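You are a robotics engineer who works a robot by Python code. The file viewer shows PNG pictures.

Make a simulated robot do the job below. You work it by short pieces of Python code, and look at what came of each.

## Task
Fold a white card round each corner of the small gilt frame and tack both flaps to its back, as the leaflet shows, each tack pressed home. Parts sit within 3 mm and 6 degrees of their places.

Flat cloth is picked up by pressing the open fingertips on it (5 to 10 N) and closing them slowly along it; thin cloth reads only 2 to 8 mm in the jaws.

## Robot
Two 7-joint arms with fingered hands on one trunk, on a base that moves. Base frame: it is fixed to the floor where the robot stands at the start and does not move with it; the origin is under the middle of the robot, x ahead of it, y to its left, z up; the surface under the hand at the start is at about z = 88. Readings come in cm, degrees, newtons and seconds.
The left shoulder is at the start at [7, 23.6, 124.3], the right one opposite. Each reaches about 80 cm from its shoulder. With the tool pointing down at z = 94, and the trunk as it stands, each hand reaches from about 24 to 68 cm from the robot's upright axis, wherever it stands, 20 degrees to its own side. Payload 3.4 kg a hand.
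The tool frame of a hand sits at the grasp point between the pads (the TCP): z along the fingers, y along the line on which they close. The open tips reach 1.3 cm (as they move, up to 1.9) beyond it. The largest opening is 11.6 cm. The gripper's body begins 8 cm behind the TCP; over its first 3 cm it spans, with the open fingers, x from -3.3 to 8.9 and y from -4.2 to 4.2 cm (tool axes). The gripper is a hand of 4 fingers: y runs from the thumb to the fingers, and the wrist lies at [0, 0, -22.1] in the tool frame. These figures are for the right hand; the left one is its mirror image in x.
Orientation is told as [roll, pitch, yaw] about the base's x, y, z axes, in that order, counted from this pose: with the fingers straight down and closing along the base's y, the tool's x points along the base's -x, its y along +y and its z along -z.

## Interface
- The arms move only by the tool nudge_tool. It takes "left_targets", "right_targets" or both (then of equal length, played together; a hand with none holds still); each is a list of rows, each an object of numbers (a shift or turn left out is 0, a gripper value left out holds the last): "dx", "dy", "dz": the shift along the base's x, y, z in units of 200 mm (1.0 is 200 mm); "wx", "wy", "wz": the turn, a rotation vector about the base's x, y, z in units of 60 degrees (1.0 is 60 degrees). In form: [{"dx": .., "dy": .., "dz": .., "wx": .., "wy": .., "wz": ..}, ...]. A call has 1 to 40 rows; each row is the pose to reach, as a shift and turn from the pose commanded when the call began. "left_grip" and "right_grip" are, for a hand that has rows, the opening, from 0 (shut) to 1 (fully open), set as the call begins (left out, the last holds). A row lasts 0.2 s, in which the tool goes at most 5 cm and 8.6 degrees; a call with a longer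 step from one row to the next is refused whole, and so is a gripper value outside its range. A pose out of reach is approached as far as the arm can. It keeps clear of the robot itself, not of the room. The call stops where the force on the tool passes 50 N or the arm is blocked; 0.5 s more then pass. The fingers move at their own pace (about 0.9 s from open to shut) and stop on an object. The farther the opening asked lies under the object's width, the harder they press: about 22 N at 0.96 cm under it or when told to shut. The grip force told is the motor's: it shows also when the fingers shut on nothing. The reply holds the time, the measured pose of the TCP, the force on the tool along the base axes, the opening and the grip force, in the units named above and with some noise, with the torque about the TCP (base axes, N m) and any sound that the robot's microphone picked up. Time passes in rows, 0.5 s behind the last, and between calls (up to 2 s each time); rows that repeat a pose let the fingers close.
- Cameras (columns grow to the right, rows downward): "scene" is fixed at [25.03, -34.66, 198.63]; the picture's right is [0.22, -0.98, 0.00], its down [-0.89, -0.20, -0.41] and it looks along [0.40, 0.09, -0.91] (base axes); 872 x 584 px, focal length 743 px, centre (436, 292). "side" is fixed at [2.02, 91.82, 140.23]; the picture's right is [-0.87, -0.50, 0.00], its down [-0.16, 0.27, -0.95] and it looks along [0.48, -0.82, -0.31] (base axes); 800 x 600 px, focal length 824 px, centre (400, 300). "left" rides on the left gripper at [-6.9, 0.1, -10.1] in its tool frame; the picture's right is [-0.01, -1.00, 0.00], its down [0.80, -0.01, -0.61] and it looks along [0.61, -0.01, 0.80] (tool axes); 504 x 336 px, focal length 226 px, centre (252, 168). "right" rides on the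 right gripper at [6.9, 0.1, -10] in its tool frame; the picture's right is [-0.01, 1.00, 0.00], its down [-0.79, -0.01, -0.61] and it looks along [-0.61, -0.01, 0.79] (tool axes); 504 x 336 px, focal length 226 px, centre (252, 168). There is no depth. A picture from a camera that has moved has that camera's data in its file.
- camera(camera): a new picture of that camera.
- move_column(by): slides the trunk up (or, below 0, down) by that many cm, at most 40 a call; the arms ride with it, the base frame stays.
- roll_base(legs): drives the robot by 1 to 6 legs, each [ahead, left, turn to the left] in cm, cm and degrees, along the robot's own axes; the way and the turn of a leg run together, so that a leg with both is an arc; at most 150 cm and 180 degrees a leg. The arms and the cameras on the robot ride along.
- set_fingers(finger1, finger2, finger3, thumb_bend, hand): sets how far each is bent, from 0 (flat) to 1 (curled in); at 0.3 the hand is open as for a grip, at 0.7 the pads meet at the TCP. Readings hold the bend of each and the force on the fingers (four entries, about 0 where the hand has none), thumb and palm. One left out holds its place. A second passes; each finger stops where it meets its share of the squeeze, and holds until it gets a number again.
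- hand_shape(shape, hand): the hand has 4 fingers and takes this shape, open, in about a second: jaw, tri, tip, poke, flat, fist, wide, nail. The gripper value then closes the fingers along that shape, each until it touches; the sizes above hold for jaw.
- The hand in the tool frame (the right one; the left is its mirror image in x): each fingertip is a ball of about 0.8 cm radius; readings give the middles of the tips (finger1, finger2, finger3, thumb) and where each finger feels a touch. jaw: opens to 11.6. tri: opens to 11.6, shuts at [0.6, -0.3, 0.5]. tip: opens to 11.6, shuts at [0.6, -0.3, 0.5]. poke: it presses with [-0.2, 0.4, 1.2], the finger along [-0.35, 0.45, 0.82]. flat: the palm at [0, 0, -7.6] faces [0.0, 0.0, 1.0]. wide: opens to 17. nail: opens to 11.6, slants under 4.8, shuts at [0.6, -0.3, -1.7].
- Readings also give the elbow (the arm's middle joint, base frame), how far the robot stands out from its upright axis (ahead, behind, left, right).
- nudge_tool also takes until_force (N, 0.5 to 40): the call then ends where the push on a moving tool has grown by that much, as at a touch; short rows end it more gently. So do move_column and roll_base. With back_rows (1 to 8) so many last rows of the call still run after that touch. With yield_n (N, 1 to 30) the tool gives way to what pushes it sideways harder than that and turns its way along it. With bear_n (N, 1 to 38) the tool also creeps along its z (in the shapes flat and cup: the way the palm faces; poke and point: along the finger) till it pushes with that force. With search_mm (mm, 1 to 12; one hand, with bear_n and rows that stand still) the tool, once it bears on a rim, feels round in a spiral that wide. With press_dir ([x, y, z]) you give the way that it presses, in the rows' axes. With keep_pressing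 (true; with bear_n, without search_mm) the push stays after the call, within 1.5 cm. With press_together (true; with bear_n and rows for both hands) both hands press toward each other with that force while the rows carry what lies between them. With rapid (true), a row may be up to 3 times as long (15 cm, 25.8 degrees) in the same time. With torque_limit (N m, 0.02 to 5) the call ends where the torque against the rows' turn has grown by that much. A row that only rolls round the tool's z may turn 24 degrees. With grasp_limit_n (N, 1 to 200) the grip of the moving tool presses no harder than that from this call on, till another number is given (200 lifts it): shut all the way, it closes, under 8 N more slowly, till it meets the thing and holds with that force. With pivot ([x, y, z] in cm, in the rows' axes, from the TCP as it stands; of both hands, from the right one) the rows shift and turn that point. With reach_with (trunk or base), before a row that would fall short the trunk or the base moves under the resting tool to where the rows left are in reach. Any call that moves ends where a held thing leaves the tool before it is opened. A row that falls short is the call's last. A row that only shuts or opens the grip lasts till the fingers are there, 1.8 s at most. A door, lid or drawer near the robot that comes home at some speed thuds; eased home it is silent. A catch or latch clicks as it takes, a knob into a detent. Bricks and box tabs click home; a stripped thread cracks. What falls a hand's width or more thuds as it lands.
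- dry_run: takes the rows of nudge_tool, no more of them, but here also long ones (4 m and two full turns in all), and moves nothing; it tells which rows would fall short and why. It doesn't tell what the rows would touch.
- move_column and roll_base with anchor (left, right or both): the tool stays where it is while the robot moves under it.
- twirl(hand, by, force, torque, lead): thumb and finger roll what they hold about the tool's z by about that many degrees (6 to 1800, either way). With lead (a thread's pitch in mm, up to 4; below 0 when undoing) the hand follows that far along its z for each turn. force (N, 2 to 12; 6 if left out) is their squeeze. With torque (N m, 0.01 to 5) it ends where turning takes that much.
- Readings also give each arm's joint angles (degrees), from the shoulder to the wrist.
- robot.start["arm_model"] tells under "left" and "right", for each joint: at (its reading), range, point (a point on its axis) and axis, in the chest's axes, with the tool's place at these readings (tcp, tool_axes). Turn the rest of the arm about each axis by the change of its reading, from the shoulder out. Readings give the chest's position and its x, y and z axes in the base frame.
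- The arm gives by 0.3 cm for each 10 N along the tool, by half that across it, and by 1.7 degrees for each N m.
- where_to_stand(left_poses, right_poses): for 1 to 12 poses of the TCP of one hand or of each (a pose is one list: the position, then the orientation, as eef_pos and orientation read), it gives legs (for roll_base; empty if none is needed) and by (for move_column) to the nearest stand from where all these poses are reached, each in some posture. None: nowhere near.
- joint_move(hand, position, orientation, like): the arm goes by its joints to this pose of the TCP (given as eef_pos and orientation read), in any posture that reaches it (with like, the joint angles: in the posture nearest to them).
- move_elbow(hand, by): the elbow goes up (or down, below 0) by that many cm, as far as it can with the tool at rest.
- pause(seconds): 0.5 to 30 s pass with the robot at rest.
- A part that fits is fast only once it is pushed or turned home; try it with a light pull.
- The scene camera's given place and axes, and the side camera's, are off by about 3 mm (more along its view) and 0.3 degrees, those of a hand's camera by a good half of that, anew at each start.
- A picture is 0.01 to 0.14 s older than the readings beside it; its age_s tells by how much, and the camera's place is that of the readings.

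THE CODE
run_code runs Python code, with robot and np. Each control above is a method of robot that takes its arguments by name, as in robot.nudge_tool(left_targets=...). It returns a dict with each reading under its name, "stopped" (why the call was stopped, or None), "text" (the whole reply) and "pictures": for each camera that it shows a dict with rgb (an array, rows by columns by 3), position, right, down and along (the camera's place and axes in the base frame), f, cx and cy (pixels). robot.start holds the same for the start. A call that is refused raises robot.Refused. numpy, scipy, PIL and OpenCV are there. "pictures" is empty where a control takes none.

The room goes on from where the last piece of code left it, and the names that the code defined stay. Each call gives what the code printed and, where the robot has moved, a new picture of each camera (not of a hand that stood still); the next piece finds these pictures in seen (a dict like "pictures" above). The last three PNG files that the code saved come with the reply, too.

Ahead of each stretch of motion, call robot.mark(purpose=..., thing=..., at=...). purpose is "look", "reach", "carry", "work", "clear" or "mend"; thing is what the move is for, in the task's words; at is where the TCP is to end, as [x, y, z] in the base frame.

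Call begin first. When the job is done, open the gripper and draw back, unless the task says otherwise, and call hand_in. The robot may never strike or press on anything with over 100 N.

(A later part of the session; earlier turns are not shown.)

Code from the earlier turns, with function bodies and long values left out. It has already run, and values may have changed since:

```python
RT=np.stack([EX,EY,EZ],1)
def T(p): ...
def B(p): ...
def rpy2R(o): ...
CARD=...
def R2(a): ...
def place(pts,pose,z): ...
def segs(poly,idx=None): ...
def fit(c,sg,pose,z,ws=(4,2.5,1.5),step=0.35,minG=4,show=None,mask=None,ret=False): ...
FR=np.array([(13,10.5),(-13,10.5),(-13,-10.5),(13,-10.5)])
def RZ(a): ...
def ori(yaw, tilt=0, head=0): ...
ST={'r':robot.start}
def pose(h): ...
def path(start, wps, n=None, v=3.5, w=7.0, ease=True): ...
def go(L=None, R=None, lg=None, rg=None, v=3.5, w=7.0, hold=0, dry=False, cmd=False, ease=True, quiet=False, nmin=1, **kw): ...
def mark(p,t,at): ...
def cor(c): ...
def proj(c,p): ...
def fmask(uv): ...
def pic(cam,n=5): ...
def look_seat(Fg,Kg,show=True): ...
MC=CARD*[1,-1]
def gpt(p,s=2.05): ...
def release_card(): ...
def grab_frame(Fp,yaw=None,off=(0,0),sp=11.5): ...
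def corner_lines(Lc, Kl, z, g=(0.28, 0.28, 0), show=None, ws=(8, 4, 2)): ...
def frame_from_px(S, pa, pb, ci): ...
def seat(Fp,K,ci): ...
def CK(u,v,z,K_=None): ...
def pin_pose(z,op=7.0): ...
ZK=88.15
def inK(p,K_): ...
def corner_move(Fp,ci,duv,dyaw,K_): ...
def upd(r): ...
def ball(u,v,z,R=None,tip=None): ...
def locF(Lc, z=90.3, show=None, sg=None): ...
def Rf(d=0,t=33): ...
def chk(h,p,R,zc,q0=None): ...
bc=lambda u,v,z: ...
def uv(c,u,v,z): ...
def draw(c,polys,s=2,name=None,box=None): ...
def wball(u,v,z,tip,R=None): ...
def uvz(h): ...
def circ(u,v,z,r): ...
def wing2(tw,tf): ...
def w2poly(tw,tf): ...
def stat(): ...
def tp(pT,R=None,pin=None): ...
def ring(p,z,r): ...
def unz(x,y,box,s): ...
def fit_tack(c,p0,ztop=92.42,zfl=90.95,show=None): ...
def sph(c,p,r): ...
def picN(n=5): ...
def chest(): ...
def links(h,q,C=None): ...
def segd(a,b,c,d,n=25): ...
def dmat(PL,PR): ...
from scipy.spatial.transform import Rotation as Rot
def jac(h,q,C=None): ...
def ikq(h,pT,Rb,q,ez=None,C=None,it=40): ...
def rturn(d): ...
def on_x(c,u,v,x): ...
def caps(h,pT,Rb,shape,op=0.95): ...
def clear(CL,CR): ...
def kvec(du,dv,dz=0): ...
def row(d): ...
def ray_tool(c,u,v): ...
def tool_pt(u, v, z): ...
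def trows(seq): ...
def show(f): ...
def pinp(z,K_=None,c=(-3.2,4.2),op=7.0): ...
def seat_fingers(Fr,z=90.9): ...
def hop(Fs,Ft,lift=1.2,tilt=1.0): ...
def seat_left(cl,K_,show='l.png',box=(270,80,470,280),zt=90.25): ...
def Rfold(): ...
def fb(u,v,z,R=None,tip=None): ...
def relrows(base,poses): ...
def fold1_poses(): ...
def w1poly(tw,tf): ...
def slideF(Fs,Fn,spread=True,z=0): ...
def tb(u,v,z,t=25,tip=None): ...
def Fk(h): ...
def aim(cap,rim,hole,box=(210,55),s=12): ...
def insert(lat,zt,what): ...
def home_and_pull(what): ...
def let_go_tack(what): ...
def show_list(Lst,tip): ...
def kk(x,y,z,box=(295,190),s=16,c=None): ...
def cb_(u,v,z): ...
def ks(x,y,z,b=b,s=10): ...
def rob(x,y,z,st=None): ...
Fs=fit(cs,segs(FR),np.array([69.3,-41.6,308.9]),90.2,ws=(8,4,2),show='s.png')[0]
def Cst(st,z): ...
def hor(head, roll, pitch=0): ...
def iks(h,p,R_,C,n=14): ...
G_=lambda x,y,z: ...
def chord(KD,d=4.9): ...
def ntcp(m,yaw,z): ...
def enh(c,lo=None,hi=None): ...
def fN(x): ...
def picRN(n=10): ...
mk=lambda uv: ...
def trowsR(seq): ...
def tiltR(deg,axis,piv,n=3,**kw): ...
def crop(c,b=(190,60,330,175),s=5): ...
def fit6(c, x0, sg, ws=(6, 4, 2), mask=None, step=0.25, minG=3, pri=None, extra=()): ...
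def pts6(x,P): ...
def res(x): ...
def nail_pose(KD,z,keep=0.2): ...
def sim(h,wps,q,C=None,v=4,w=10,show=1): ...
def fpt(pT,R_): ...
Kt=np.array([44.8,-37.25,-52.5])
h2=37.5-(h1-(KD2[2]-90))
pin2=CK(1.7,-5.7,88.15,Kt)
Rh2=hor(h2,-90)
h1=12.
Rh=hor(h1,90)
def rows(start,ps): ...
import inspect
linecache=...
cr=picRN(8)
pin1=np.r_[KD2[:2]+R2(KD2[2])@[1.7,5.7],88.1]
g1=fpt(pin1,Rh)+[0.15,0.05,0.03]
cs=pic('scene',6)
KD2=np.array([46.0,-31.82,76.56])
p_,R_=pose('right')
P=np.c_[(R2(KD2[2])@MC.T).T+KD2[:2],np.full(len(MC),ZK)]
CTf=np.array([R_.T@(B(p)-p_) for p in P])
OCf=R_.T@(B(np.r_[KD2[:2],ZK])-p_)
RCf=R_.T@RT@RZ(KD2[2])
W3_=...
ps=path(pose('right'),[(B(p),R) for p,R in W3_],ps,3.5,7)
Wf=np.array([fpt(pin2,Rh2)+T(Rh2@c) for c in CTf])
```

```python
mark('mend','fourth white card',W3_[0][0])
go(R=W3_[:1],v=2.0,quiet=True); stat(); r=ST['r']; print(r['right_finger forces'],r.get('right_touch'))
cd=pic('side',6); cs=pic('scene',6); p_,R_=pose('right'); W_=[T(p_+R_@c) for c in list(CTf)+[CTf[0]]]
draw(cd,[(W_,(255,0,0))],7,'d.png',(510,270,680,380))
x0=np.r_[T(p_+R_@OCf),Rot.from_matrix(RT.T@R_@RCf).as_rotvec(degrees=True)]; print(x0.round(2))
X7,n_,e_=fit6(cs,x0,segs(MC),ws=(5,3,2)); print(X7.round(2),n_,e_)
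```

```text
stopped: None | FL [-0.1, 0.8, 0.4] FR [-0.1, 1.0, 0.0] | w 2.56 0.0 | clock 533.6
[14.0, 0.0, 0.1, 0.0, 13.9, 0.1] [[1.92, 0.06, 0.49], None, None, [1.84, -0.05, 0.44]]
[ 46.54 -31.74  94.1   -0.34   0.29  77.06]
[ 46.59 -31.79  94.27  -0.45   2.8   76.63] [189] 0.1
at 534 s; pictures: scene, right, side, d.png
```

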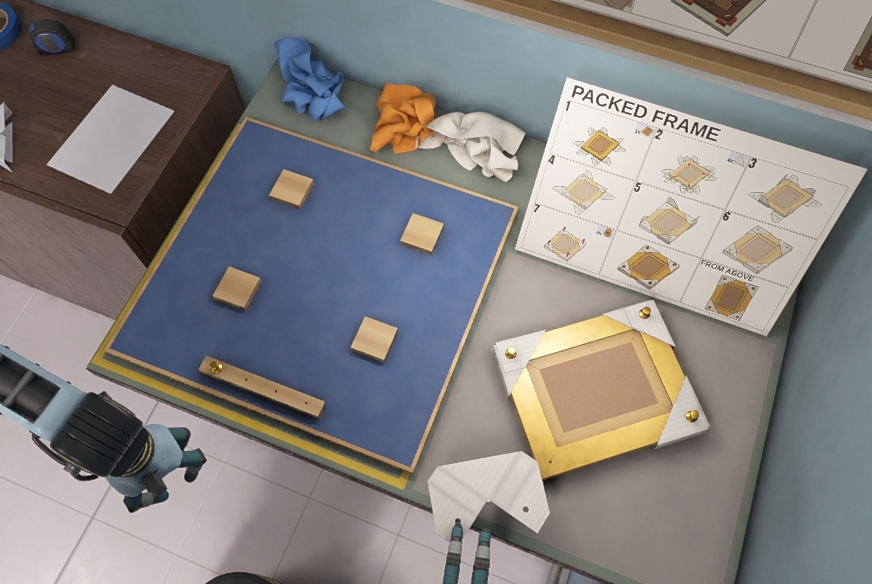

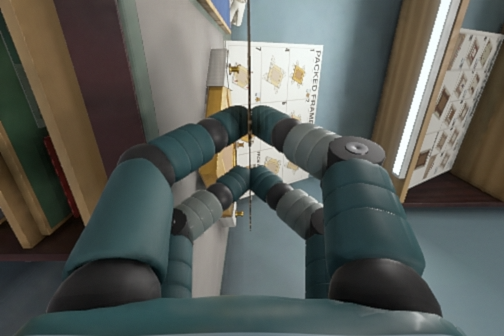

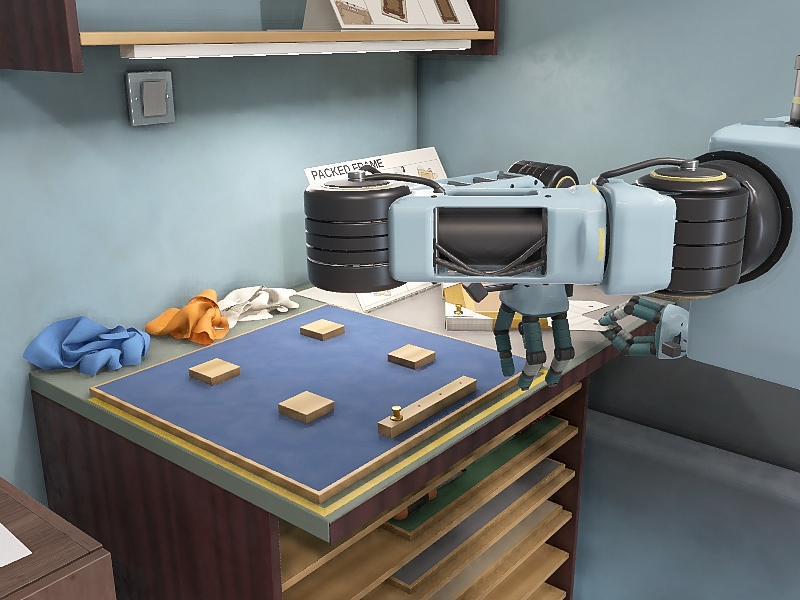

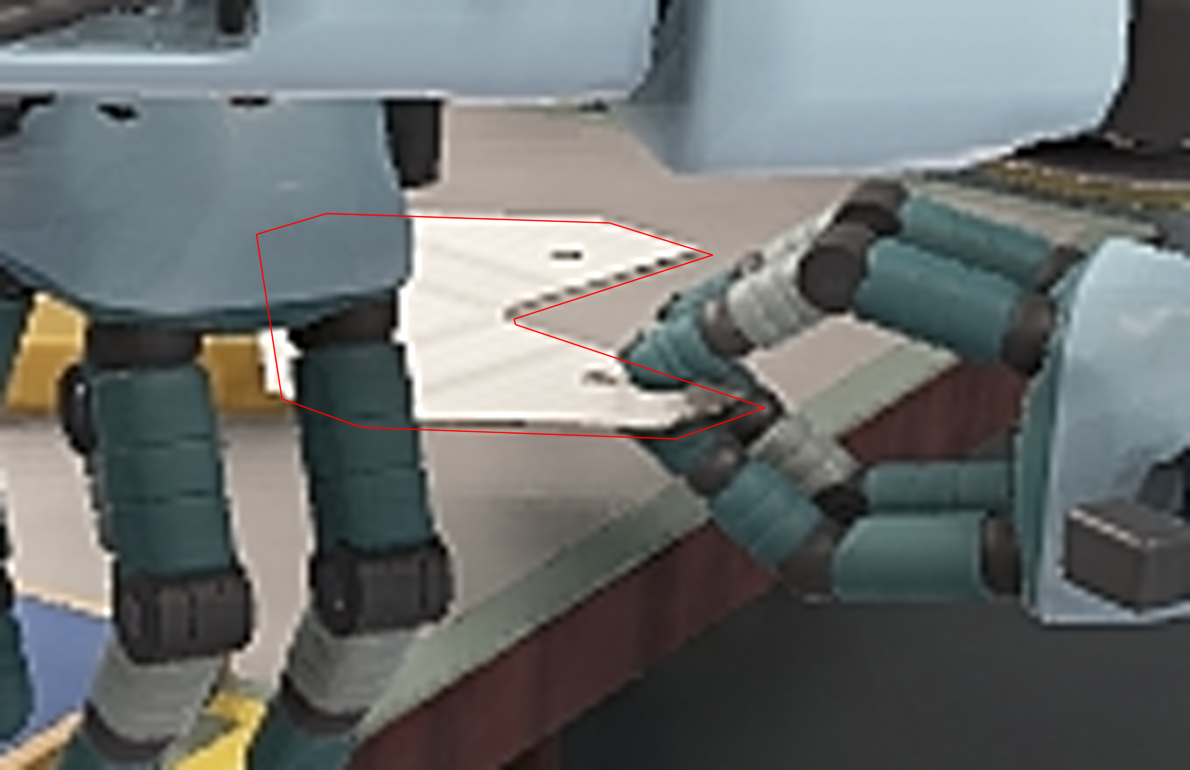

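```python
Wr=W3_[1:4]+[(fpt(pin2,Rh2)+[0.3,0,4.5],Rh2)]
t_=go(R=Wr,dry=True,w=7.5); print(t_)
if t_.startswith('every'):
    mark('mend','fourth white card',Wr[-1][0])
    go(R=Wr,w=7.5,quiet=True); stat(); r=ST['r']; print(r['right_finger forces'],r.get('right_touch'),r['right_joint angles'],T(np.array(r['right_elbow'])),T(pose('right')[0]))
```

```text
every row is in reach
right fingertips at the last pose, as now bent (base frame): [[34.7, -47.9, 92.0], [34.6, -44.1, 92.1], [34.6, -44.1, 93.1], [34.7, -47.9, 93.1]]
stopped: None | FL [-0.2, -0.2, -0.5] FR [-0.2, 0.2, -1.0] | w 2.56 0.0 | clock 539.7
[13.9, 0.0, 0.0, 0.1, 13.9, 0.0] [[1.91, 0.05, 0.36], None, None, [1.93, -0.01, 0.41]] [40.6, 85.3, -106.5, 105.4, 82.9, 62.7, 165.8] [  6.59 -50.41 119.85] [ 40.88 -40.38  92.69]
at 540 s; pictures: scene, right, side
```

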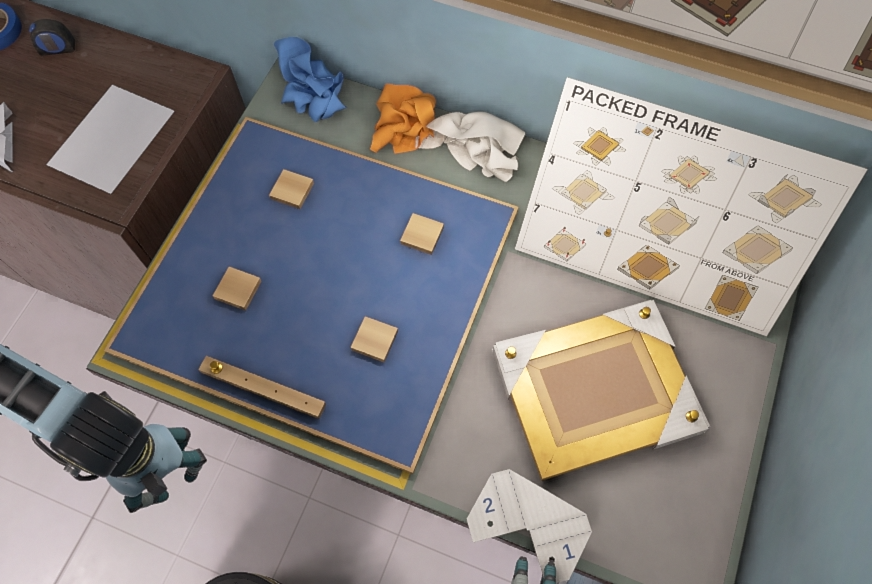

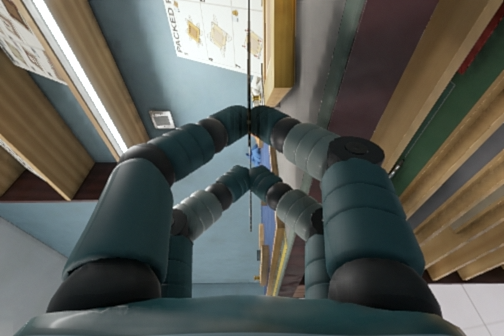

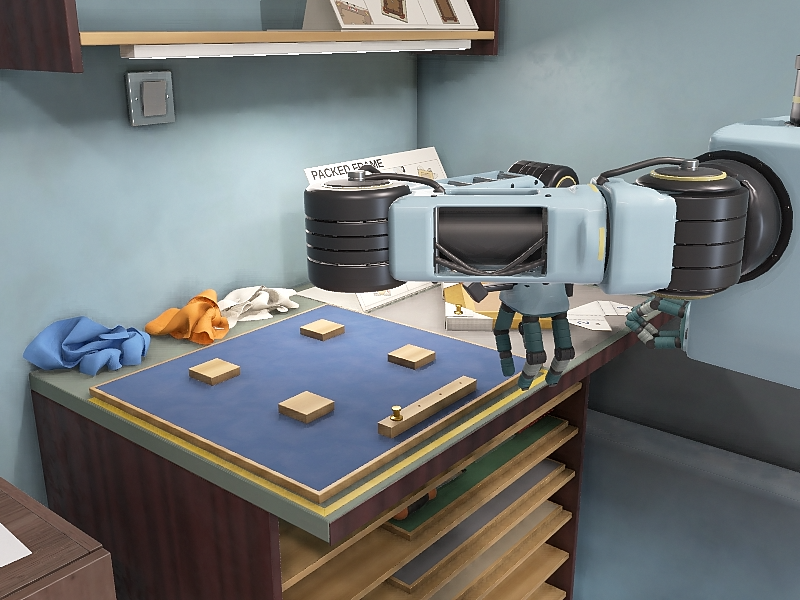

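```python
cs=pic('scene',8); p_,R_=pose('right')
o=T(p_+R_@OCf); 
Kh,n1,n2,e=fit(cs,segs(CARD),[o[0],o[1],-52.5],o[2],ws=(6,4,2),show='s.png'); print(o,Kh,n1,n2,e)
print(rpy2R([0,0,0]) is None, T(R_[:,2]),T(R_[:,0]))
g2=T(p_)+np.r_[Kt[:2]-Kh[:2],0]; g2[2]=88.17; print(g2)
for t in ST['r']['right_fingertips']: print((g2+T(Rh2@np.array(t))).round(2))
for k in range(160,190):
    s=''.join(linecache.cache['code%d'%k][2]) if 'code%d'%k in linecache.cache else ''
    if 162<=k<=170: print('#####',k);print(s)
```

```text
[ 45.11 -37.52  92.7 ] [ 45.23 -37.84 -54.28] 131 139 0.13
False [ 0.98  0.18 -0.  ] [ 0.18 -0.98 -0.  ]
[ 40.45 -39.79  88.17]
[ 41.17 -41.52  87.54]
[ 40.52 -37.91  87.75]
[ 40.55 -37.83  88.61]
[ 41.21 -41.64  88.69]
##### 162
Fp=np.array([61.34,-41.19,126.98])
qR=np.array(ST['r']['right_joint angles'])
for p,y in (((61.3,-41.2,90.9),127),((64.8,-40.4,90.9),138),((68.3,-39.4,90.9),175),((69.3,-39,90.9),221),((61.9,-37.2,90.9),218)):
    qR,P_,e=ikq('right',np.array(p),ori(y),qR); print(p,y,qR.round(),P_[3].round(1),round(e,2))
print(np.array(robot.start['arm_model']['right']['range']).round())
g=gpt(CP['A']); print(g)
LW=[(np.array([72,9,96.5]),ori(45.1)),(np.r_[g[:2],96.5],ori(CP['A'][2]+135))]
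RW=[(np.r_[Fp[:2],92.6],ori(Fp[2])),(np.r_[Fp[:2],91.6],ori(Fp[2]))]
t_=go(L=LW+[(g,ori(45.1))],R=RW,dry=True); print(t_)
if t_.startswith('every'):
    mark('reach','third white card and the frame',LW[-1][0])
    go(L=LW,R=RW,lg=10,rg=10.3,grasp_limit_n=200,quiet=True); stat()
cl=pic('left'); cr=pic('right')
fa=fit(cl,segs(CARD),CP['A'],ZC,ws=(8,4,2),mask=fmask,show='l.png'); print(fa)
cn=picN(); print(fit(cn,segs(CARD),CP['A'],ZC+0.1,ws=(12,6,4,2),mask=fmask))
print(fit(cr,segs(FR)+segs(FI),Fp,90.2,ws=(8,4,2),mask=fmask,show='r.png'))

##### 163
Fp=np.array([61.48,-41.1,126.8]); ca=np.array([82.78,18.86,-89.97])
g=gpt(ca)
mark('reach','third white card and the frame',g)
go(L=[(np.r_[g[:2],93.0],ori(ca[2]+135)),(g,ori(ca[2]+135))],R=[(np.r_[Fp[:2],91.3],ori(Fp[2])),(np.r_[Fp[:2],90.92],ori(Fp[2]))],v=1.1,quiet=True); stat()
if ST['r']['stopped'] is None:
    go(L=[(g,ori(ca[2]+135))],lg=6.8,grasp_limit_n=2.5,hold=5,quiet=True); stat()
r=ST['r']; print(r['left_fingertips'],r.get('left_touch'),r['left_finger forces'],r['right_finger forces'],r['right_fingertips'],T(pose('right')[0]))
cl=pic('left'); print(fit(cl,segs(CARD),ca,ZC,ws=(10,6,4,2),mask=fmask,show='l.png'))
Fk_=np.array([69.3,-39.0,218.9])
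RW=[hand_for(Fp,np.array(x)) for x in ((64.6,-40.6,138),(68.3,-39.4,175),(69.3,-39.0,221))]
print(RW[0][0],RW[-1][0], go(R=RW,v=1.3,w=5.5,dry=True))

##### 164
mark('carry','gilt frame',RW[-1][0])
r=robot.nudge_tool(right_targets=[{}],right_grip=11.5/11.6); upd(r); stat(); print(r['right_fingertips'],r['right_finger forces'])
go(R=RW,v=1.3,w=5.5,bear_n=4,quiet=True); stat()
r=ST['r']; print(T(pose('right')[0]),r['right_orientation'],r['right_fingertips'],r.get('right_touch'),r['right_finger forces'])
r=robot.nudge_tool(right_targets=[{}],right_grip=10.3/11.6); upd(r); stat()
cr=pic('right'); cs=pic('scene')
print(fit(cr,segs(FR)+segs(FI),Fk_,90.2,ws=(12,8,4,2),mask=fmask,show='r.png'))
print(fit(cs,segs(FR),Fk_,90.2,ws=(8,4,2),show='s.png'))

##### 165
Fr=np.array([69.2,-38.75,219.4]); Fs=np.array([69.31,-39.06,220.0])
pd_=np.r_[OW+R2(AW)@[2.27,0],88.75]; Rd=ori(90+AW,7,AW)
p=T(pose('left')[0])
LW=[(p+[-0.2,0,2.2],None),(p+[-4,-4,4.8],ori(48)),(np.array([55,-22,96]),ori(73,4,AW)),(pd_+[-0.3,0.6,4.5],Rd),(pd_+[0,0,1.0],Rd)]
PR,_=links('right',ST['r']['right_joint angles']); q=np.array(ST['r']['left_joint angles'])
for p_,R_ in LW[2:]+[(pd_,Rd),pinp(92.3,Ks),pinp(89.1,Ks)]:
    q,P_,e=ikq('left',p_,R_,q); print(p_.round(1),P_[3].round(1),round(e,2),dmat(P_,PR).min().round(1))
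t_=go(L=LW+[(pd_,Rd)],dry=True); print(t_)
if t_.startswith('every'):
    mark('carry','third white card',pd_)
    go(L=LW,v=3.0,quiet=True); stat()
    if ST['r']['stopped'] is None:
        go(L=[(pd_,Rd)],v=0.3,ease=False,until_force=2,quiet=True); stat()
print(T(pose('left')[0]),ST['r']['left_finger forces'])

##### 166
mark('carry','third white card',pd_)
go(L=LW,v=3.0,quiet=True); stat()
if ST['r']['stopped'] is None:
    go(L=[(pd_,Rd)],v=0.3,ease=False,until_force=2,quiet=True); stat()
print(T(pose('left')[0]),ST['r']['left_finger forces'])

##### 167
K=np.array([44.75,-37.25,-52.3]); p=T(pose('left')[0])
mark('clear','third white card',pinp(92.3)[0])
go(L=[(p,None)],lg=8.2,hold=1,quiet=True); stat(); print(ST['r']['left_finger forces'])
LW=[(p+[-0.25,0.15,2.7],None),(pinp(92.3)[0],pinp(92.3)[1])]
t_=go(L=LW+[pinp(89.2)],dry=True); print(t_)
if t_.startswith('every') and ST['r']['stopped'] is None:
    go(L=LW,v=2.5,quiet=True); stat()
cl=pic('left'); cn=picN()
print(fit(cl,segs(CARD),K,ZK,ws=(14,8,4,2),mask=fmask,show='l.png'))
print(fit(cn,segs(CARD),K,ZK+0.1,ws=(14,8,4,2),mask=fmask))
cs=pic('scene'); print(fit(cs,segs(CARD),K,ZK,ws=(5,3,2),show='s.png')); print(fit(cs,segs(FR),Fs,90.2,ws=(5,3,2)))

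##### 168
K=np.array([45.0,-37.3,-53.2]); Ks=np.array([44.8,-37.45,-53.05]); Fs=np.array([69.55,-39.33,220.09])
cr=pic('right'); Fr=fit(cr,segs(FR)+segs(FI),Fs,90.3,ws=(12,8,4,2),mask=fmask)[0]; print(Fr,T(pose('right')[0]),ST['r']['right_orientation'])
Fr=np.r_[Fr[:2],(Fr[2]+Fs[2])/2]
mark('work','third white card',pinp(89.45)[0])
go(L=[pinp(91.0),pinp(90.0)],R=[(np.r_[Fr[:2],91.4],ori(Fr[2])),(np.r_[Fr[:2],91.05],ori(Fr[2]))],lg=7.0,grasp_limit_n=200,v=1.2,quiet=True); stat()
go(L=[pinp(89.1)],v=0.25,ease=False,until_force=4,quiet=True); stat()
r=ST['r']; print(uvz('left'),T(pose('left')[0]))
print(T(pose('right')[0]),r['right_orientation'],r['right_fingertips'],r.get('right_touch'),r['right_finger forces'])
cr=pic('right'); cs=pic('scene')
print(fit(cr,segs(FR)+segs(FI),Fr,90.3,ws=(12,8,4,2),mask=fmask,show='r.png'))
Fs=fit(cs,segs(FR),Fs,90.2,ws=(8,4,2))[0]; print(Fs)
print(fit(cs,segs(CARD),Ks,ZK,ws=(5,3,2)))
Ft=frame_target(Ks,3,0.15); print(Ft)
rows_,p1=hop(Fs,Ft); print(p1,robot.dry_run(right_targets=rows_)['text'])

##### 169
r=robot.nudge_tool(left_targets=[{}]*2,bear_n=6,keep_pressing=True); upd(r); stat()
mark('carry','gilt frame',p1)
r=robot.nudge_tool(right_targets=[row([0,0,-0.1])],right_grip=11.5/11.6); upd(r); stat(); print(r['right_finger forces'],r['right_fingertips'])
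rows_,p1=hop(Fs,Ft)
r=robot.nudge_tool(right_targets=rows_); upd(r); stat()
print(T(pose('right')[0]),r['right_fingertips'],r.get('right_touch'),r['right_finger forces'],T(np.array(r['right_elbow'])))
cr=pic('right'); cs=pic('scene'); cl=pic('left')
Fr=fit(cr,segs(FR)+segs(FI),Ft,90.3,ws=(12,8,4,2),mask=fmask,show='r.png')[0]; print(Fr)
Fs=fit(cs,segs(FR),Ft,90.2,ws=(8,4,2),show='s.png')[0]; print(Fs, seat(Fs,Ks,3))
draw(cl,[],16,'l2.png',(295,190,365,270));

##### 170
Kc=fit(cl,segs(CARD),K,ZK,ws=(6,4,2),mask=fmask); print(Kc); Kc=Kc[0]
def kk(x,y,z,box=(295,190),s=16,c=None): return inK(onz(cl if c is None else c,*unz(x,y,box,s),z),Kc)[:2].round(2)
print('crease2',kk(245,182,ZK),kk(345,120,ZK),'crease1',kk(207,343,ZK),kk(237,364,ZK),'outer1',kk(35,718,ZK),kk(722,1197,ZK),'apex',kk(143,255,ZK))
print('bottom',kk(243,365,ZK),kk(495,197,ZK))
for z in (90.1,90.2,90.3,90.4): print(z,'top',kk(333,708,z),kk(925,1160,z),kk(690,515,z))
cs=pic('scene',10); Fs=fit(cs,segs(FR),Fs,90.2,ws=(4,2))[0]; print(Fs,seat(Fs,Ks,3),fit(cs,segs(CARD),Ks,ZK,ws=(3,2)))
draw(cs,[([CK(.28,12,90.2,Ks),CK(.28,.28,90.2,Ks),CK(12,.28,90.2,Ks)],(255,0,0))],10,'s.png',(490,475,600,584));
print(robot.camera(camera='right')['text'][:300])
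at 540 s; pictures: s.png
```

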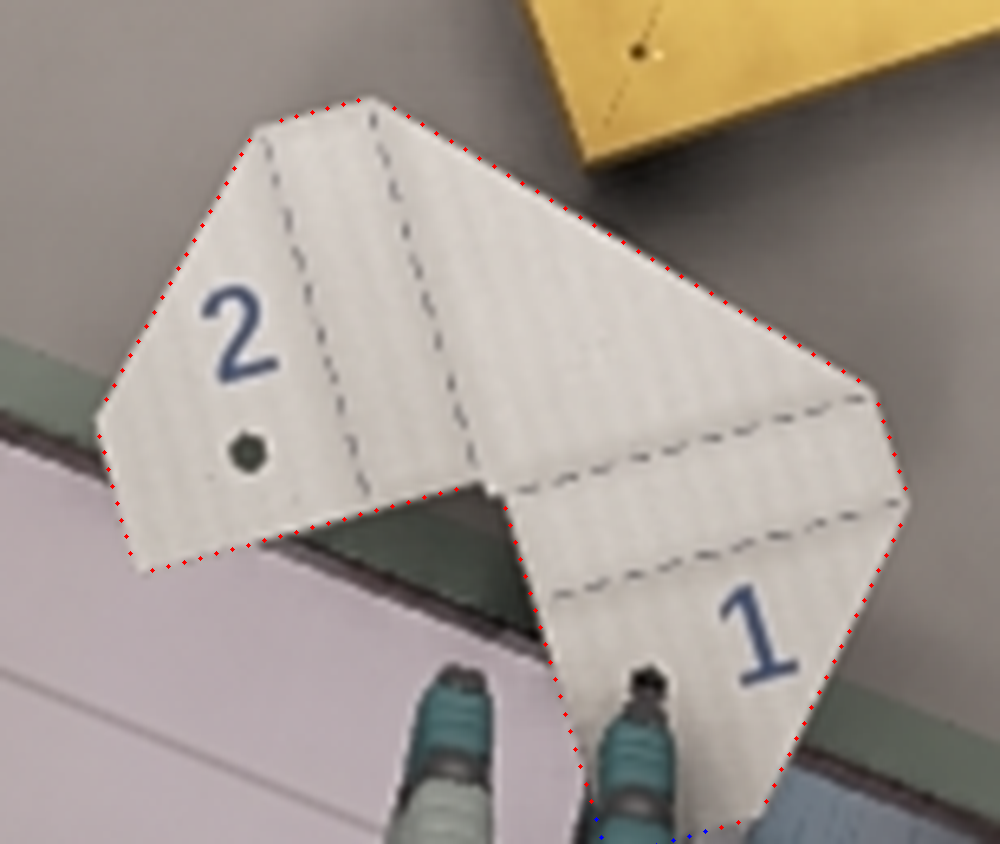

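```python
Kt=np.array([44.85,-37.4,-53.0]); da=Kt[2]-Kh[2]
Rh3=RT@RZ(da)@RT.T@R_
off=R2(da)@(T(p_)[:2]-Kh[:2]); g2=np.r_[Kt[:2]+off,88.15]; print(g2)
Wd=[(g2+[0,0,1.2],Rh3),(g2,Rh3)]
t_=go(R=Wd+[(g2+[-6,-1,0],Rh3)],dry=True); print(t_)
if t_.startswith('every'):
    mark('mend','fourth white card',g2)
    go(R=Wd,v=1.2,until_force=2.5,quiet=True); stat(); r=ST['r']; print(T(pose('right')[0]),r['right_joint angles'],r['right_finger forces'])
cs=pic('scene',8); print(fit(cs,segs(CARD),Kt,ZK,ws=(6,4,2),show='s.png'))
draw(picRN(6),[],5,'r.png',(170,40,340,240));
```

```text
[ 40.55 -40.04  88.15]
every row is in reach
right fingertips at the last pose, as now bent (base frame): [[28.4, -47.6, 87.5], [28.2, -43.8, 87.6], [28.2, -43.8, 88.6], [28.4, -47.6, 88.6]]
stopped: None | FL [0.5, 0.4, 0.8] FR [-0.3, -0.1, -0.5] | w 2.56 0.0 | clock 542.1
[ 40.54 -39.84  88.1 ] [36.8, 76.8, -107.5, 95.1, 82.1, 67.7, 167.8] [13.9, 0.0, 0.0, 0.0, 14.0, 0.1]
(array([ 44.79, -37.4 , -53.25]), 128, 139, 0.2)
at 542 s; pictures: scene, right, side, s.png, r.png
```

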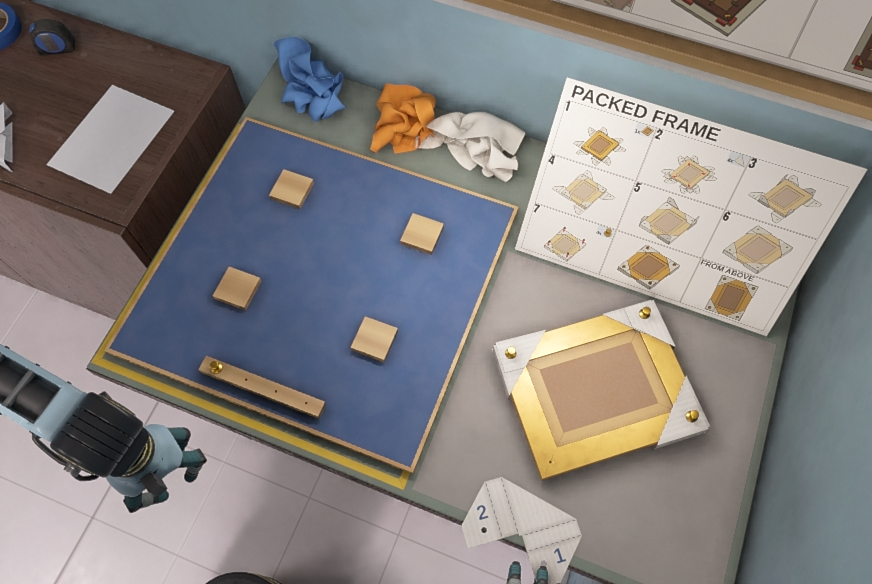

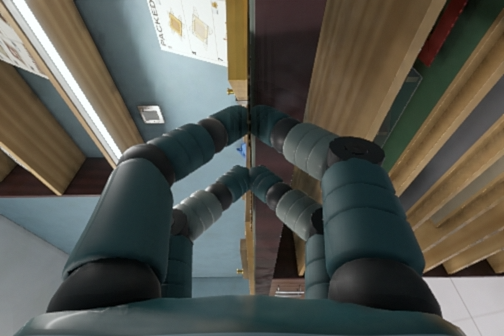

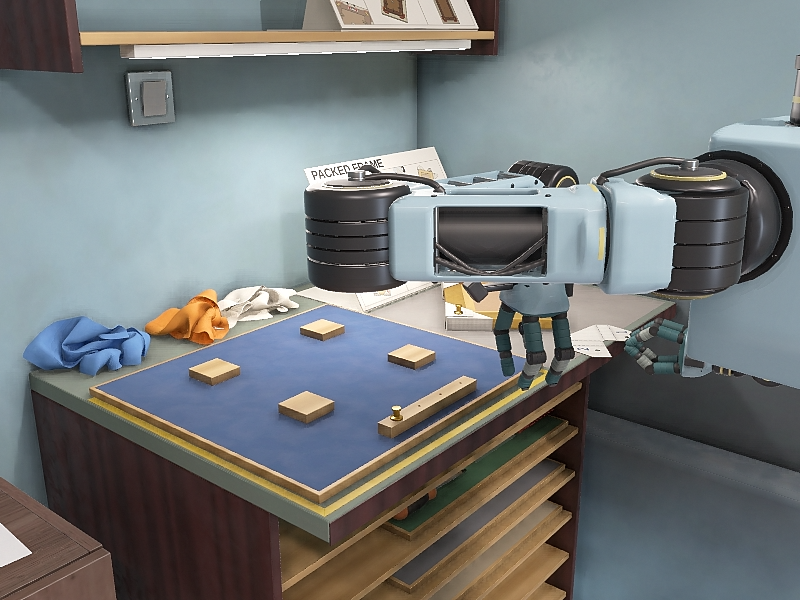

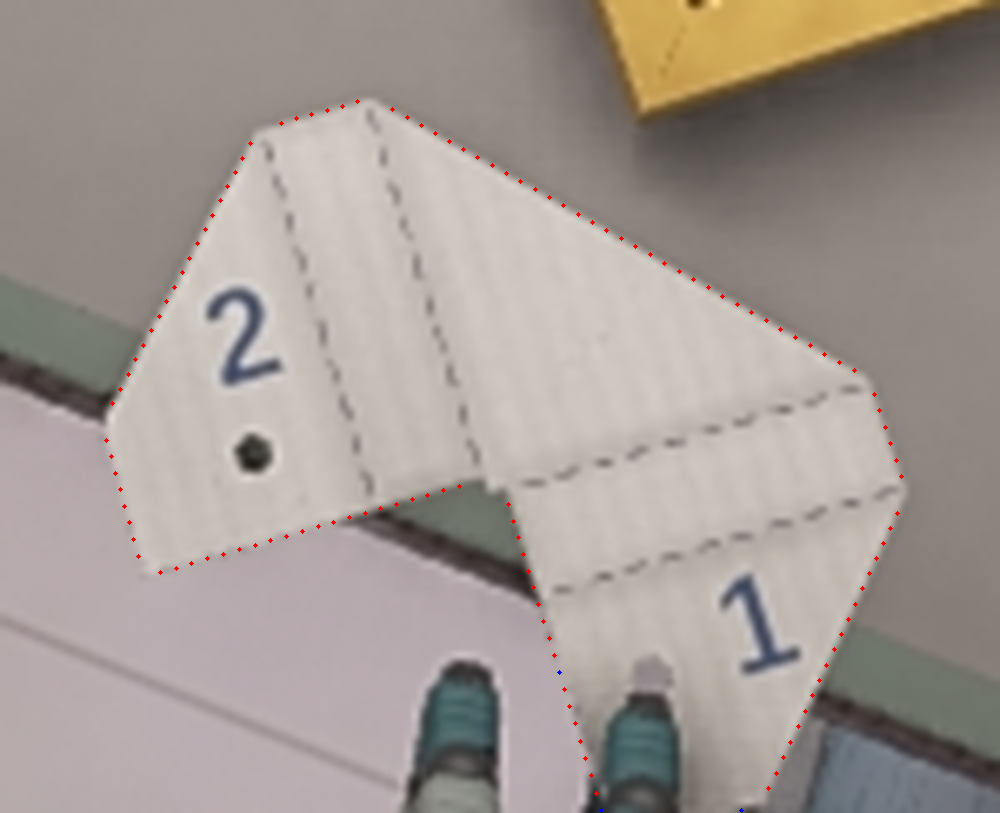

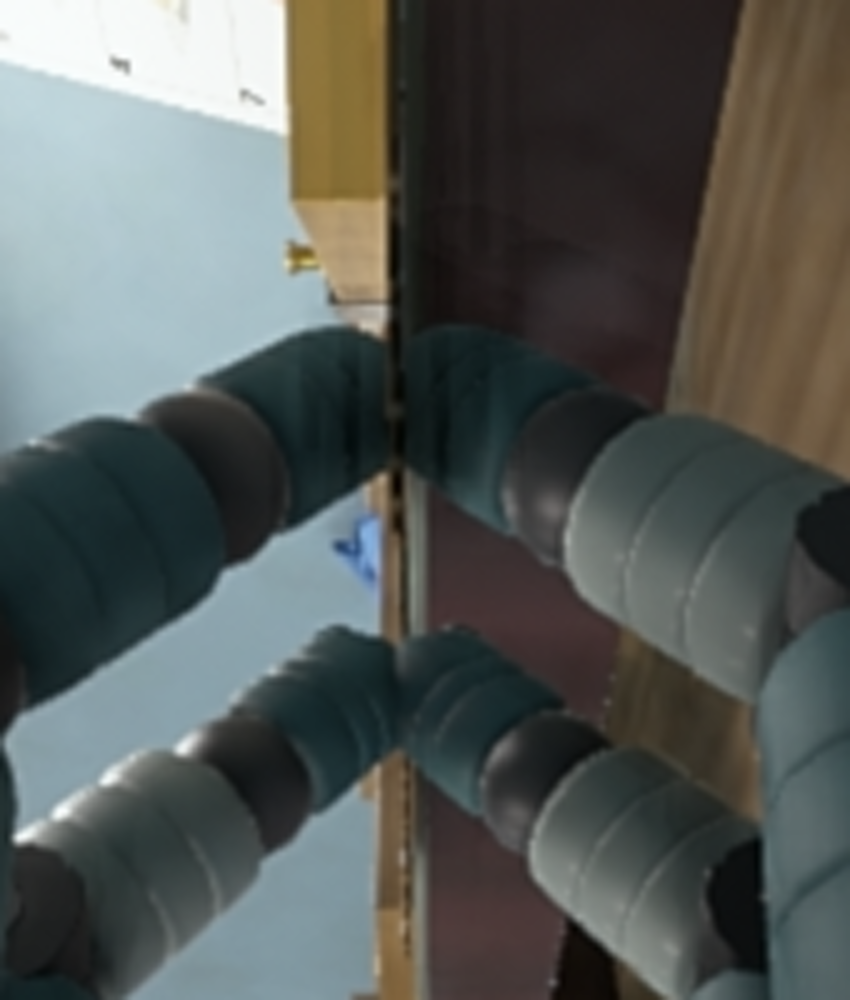

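```python
p=T(pose('right')[0]); Rn=pose('right')[1]
back=p-5.5*T(Rn[:,2])*[1,1,0]
mark('clear','fourth white card',back)
r=robot.nudge_tool(right_targets=[{}],right_grip=2.6/11.6,grasp_limit_n=200); upd(r); stat(); print(r['right_finger forces'])
cs=pic('scene',6); Ks=fit(cs,segs(CARD),Kt,ZK,ws=(6,4,2)); print(Ks); Ks=Ks[0]
W4_=[(back,Rn),(np.array([33,-36,92.5]),hor(24,-45,-3)),(np.array([35.5,-28,96]),hor(45,10,-10)),(np.array([42,-22,100]),hor(68,70,-35)),(np.array([50,-16,100]),hor(72,145,-70)),(np.array([59.3,-8,99]),ori(147.4))]
q=sim('right',[(p,Rn)]+W4_,np.array(ST['r']['right_joint angles']))
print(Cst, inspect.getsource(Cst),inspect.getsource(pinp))
Rp_=[x[1] for x in W4_]; print([round(np.degrees(Rot.from_matrix(b@a.T).magnitude())) for a,b in zip(Rp_,Rp_[1:])])
print(go(R=W4_[:3],dry=True,w=7.5))
```

```text
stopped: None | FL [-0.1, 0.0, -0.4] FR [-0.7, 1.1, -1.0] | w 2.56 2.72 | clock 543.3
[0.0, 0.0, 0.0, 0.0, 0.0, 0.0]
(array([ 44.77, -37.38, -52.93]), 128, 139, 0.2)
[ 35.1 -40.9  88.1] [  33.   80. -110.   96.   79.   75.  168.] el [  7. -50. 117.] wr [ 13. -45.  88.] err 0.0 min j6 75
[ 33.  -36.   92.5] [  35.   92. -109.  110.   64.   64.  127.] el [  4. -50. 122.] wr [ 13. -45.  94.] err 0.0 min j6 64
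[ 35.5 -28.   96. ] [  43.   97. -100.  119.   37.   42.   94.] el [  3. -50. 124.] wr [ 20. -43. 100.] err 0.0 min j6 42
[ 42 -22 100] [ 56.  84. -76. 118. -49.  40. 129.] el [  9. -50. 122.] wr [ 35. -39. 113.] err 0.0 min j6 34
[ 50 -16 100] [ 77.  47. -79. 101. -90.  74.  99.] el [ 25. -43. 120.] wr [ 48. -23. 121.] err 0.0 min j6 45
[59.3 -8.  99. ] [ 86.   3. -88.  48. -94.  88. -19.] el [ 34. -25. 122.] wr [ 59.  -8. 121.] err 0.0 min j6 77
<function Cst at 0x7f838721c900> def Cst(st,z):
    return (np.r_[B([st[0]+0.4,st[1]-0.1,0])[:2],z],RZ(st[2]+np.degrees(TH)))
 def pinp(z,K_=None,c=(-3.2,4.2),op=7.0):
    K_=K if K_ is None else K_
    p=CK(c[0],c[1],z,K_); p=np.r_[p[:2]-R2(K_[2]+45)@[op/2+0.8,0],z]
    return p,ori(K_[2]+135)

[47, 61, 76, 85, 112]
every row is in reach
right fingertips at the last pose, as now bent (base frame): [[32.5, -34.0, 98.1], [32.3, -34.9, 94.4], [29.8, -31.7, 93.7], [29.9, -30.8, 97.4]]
at 543 s; pictures: scene, right, side
```

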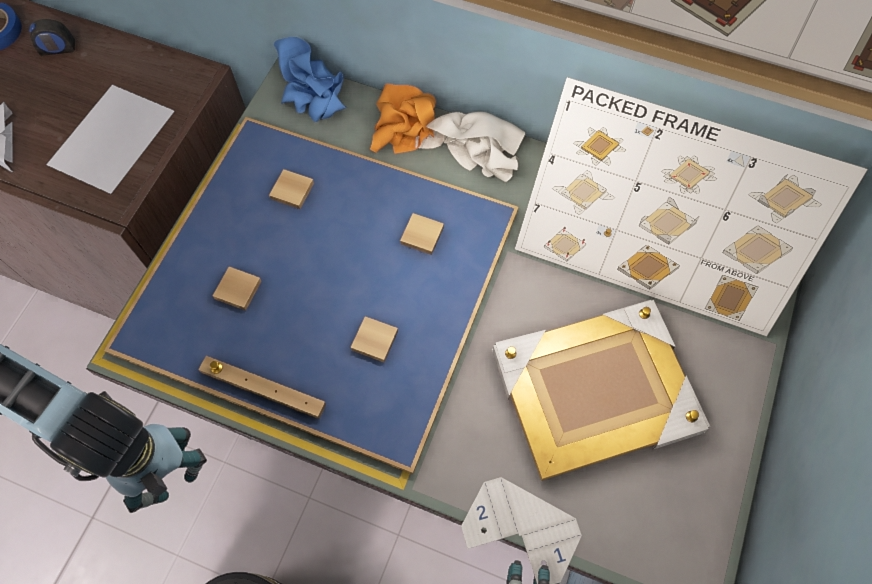

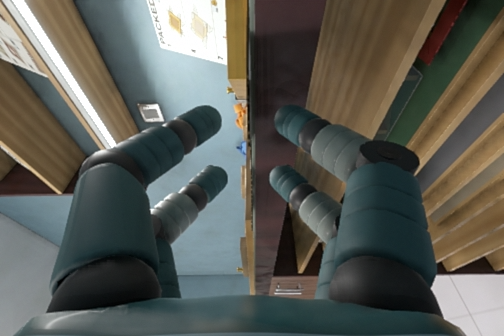

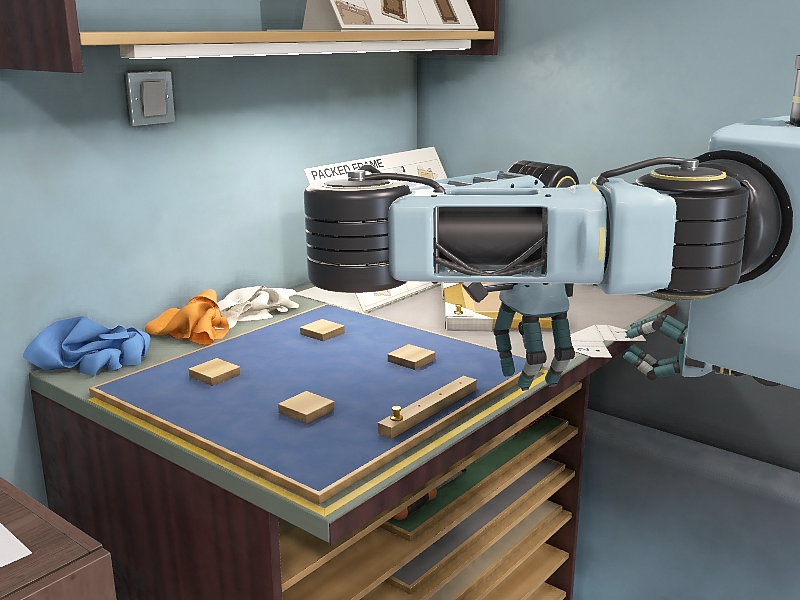

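```python
W4_=[(back,Rn),(np.array([33,-36,92.5]),hor(24,-45,-3)),(np.array([35.5,-28,96.5]),hor(45,20,-10)),(np.array([42,-22,100]),hor(68,100,-35)),(np.array([50,-16,100]),hor(72,190,-70)),(np.array([59.3,-8,99]),ori(147.4))]
q=sim('right',[(p,Rn)]+W4_,np.array(ST['r']['right_joint angles']))
def steps(h,W,v,w,st=None,ease=True):
    st=pose(h) if st is None else st
    Wb=[(B(p),R) for p,R in W]; n=path(st,Wb,None,v,w,ease); ps=path(st,Wb,n,v,w,ease); rw=rows(st,ps)
    Wv=np.array([[0,0,0]]+[[r_['wx'],r_['wy'],r_['wz']] for r_ in rw])*60
    return n,np.linalg.norm(np.diff(Wv,axis=0),axis=1).max().round(1),ps
n,m,ps=steps('right',W4_[:4],3.5,7.2); print(n,m)
for p_,R_ in ps[:9]: print(T(p_).round(1),[T(p_+R_@np.array(t)).round(1).tolist() for t in ST['r']['right_fingertips']])
print(steps('right',W4_[4:],3.5,7.5,(B(W4_[3][0]),W4_[3][1]))[:2])
print(go(R=W4_[:4],dry=True,w=7.2))
```

```text
[ 35.1 -40.9  88.1] [  33.   80. -110.   96.   79.   75.  168.] el [  7. -50. 117.] wr [ 13. -45.  88.] err 0.0 min j6 75
[ 33.  -36.   92.5] [  35.   92. -109.  110.   64.   64.  127.] el [  4. -50. 122.] wr [ 13. -45.  94.] err 0.0 min j6 64
[ 35.5 -28.   96.5] [ 43.  98. -99. 120.  37.  42.  85.] el [  3. -50. 124.] wr [ 20. -43. 100.] err 0.0 min j6 42
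[ 42 -22 100] [ 58.  84. -78. 118. -48.  39.  98.] el [  9. -50. 122.] wr [ 35. -39. 113.] err 0.0 min j6 36
[ 50 -16 100] [ 77.  47. -80. 101. -89.  74.  54.] el [ 25. -43. 120.] wr [ 48. -23. 121.] err 0.0 min j6 45
[59.3 -8.  99. ] [ 86.   3. -89.  48. -94.  88. -19.] el [ 34. -25. 122.] wr [ 59.  -8. 121.] err 0.0 min j6 78
33 7.8
[ 39.5 -40.1  88.1] [[40.2, -41.9, 86.1], [39.4, -38.2, 86.0], [39.5, -38.1, 90.2], [40.2, -41.9, 90.2]]
[ 36.9 -40.6  88.1] [[37.6, -42.4, 86.1], [36.9, -38.7, 86.0], [36.9, -38.6, 90.2], [37.7, -42.4, 90.2]]
[ 35.  -40.5  88.4] [[35.8, -42.5, 86.5], [35.0, -38.8, 86.2], [34.9, -38.4, 90.4], [35.7, -42.2, 90.6]]
[ 34.7 -39.8  89.1] [[35.6, -41.9, 87.4], [34.6, -38.3, 86.7], [34.5, -37.5, 90.8], [35.4, -41.2, 91.5]]
[ 34.3 -39.1  89.8] [[35.4, -41.3, 88.4], [34.3, -37.8, 87.2], [34.0, -36.6, 91.2], [35.0, -40.1, 92.3]]
[ 34.  -38.3  90.4] [[35.2, -40.7, 89.3], [34.1, -37.4, 87.7], [33.6, -35.7, 91.6], [34.7, -39.0, 93.1]]
[ 33.7 -37.6  91.1] [[34.9, -40.0, 90.3], [33.8, -37.0, 88.3], [33.1, -34.8, 91.9], [34.3, -37.9, 93.9]]
[ 33.4 -36.8  91.8] [[34.7, -39.3, 91.3], [33.5, -36.6, 88.9], [32.7, -34.0, 92.2], [33.9, -36.9, 94.6]]
[ 33.  -36.1  92.4] [[34.5, -38.5, 92.3], [33.3, -36.1, 89.6], [32.2, -33.3, 92.6], [33.5, -35.8, 95.2]]
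(25, np.float64(7.5))
every row is in reach
right fingertips at the last pose, as now bent (base frame): [[36.9, -25.9, 101.2], [40.3, -27.5, 101.6], [39.8, -29.9, 98.3], [36.3, -28.3, 97.8]]
at 543 s; pictures: scene, side
```

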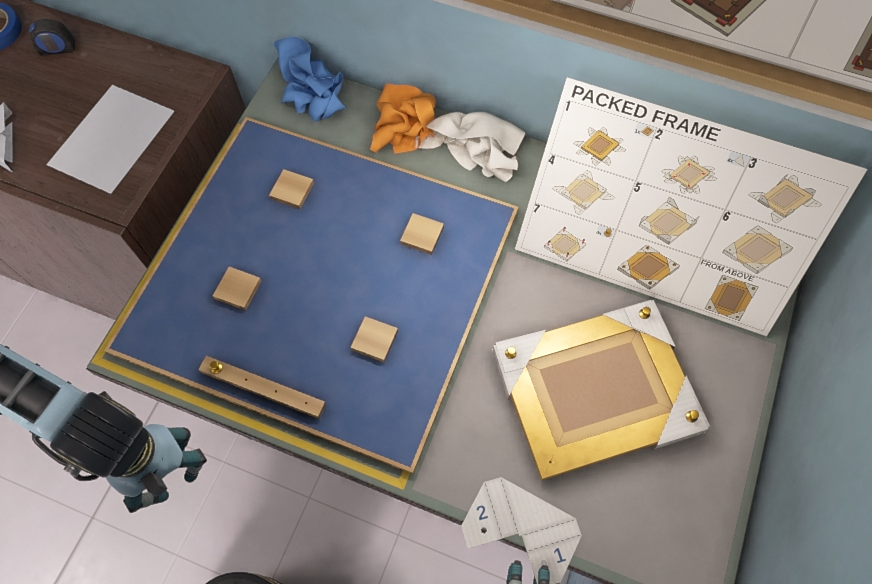

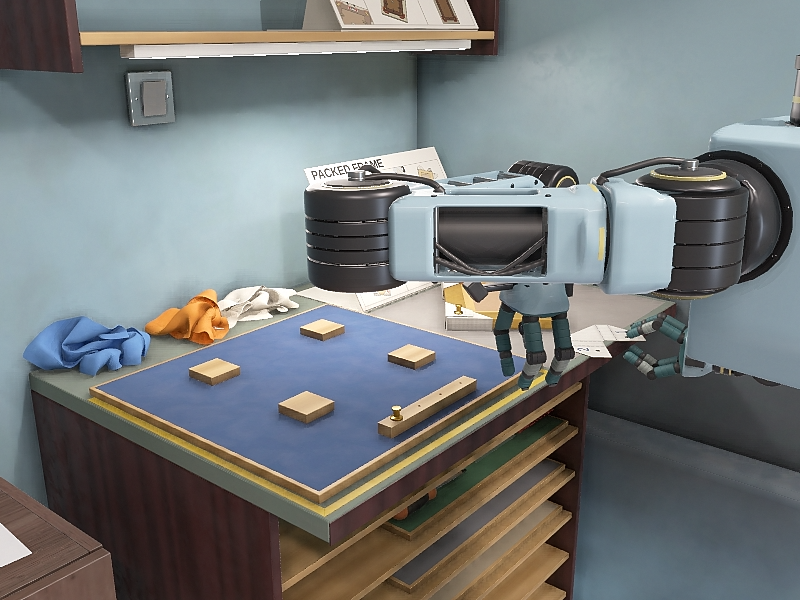

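```python
mark('clear','fourth white card',W4_[3][0])
go(R=W4_[:4],w=7.2,quiet=True); stat(); print(ST['r']['right_joint angles'],T(np.array(ST['r']['right_elbow'])))
t_=go(R=W4_[4:],dry=True,w=7.5).split('\n')[0]; print(t_)
if t_.startswith('every') and not ST['r']['stopped']:
    mark('reach','gilt frame',W4_[-1][0])
    go(R=W4_[4:],w=7.5,rg=10.3,quiet=True); stat(); print(ST['r']['right_joint angles'],T(np.array(ST['r']['right_elbow'])),T(pose('right')[0]))
cs=pic('scene',10); Ks=fit(cs,segs(CARD),Ks,ZK,ws=(6,4,2),show='s.png'); print(Ks); Ks=Ks[0]; print(fit(cs,segs(FR),Fs,90.2,ws=(4,2)))
```

```text
stopped: None | FL [-0.1, -0.9, 0.6] FR [0.0, 1.2, -0.1] | w 2.56 2.75 | clock 550.4
[51.6, 84.9, -71.5, 119.1, -49.8, 39.5, 99.5] [  8.17 -50.5  121.65]
every row is in reach
stopped: None | FL [-0.8, -0.5, 0.4] FR [0.2, -0.2, 0.2] | w 2.56 10.4 | clock 555.9
[86.3, 3.9, -88.5, 50.0, -93.8, 88.6, -17.3] [ 34.07 -25.14 122.23] [59.34 -7.75 99.05]
(array([ 44.76, -37.39, -52.55]), 126, 139, 0.15)
(array([ 69.61, -41.44, 308.66]), 182, 264, 0.16)
at 556 s; pictures: scene, right, side, s.png
```

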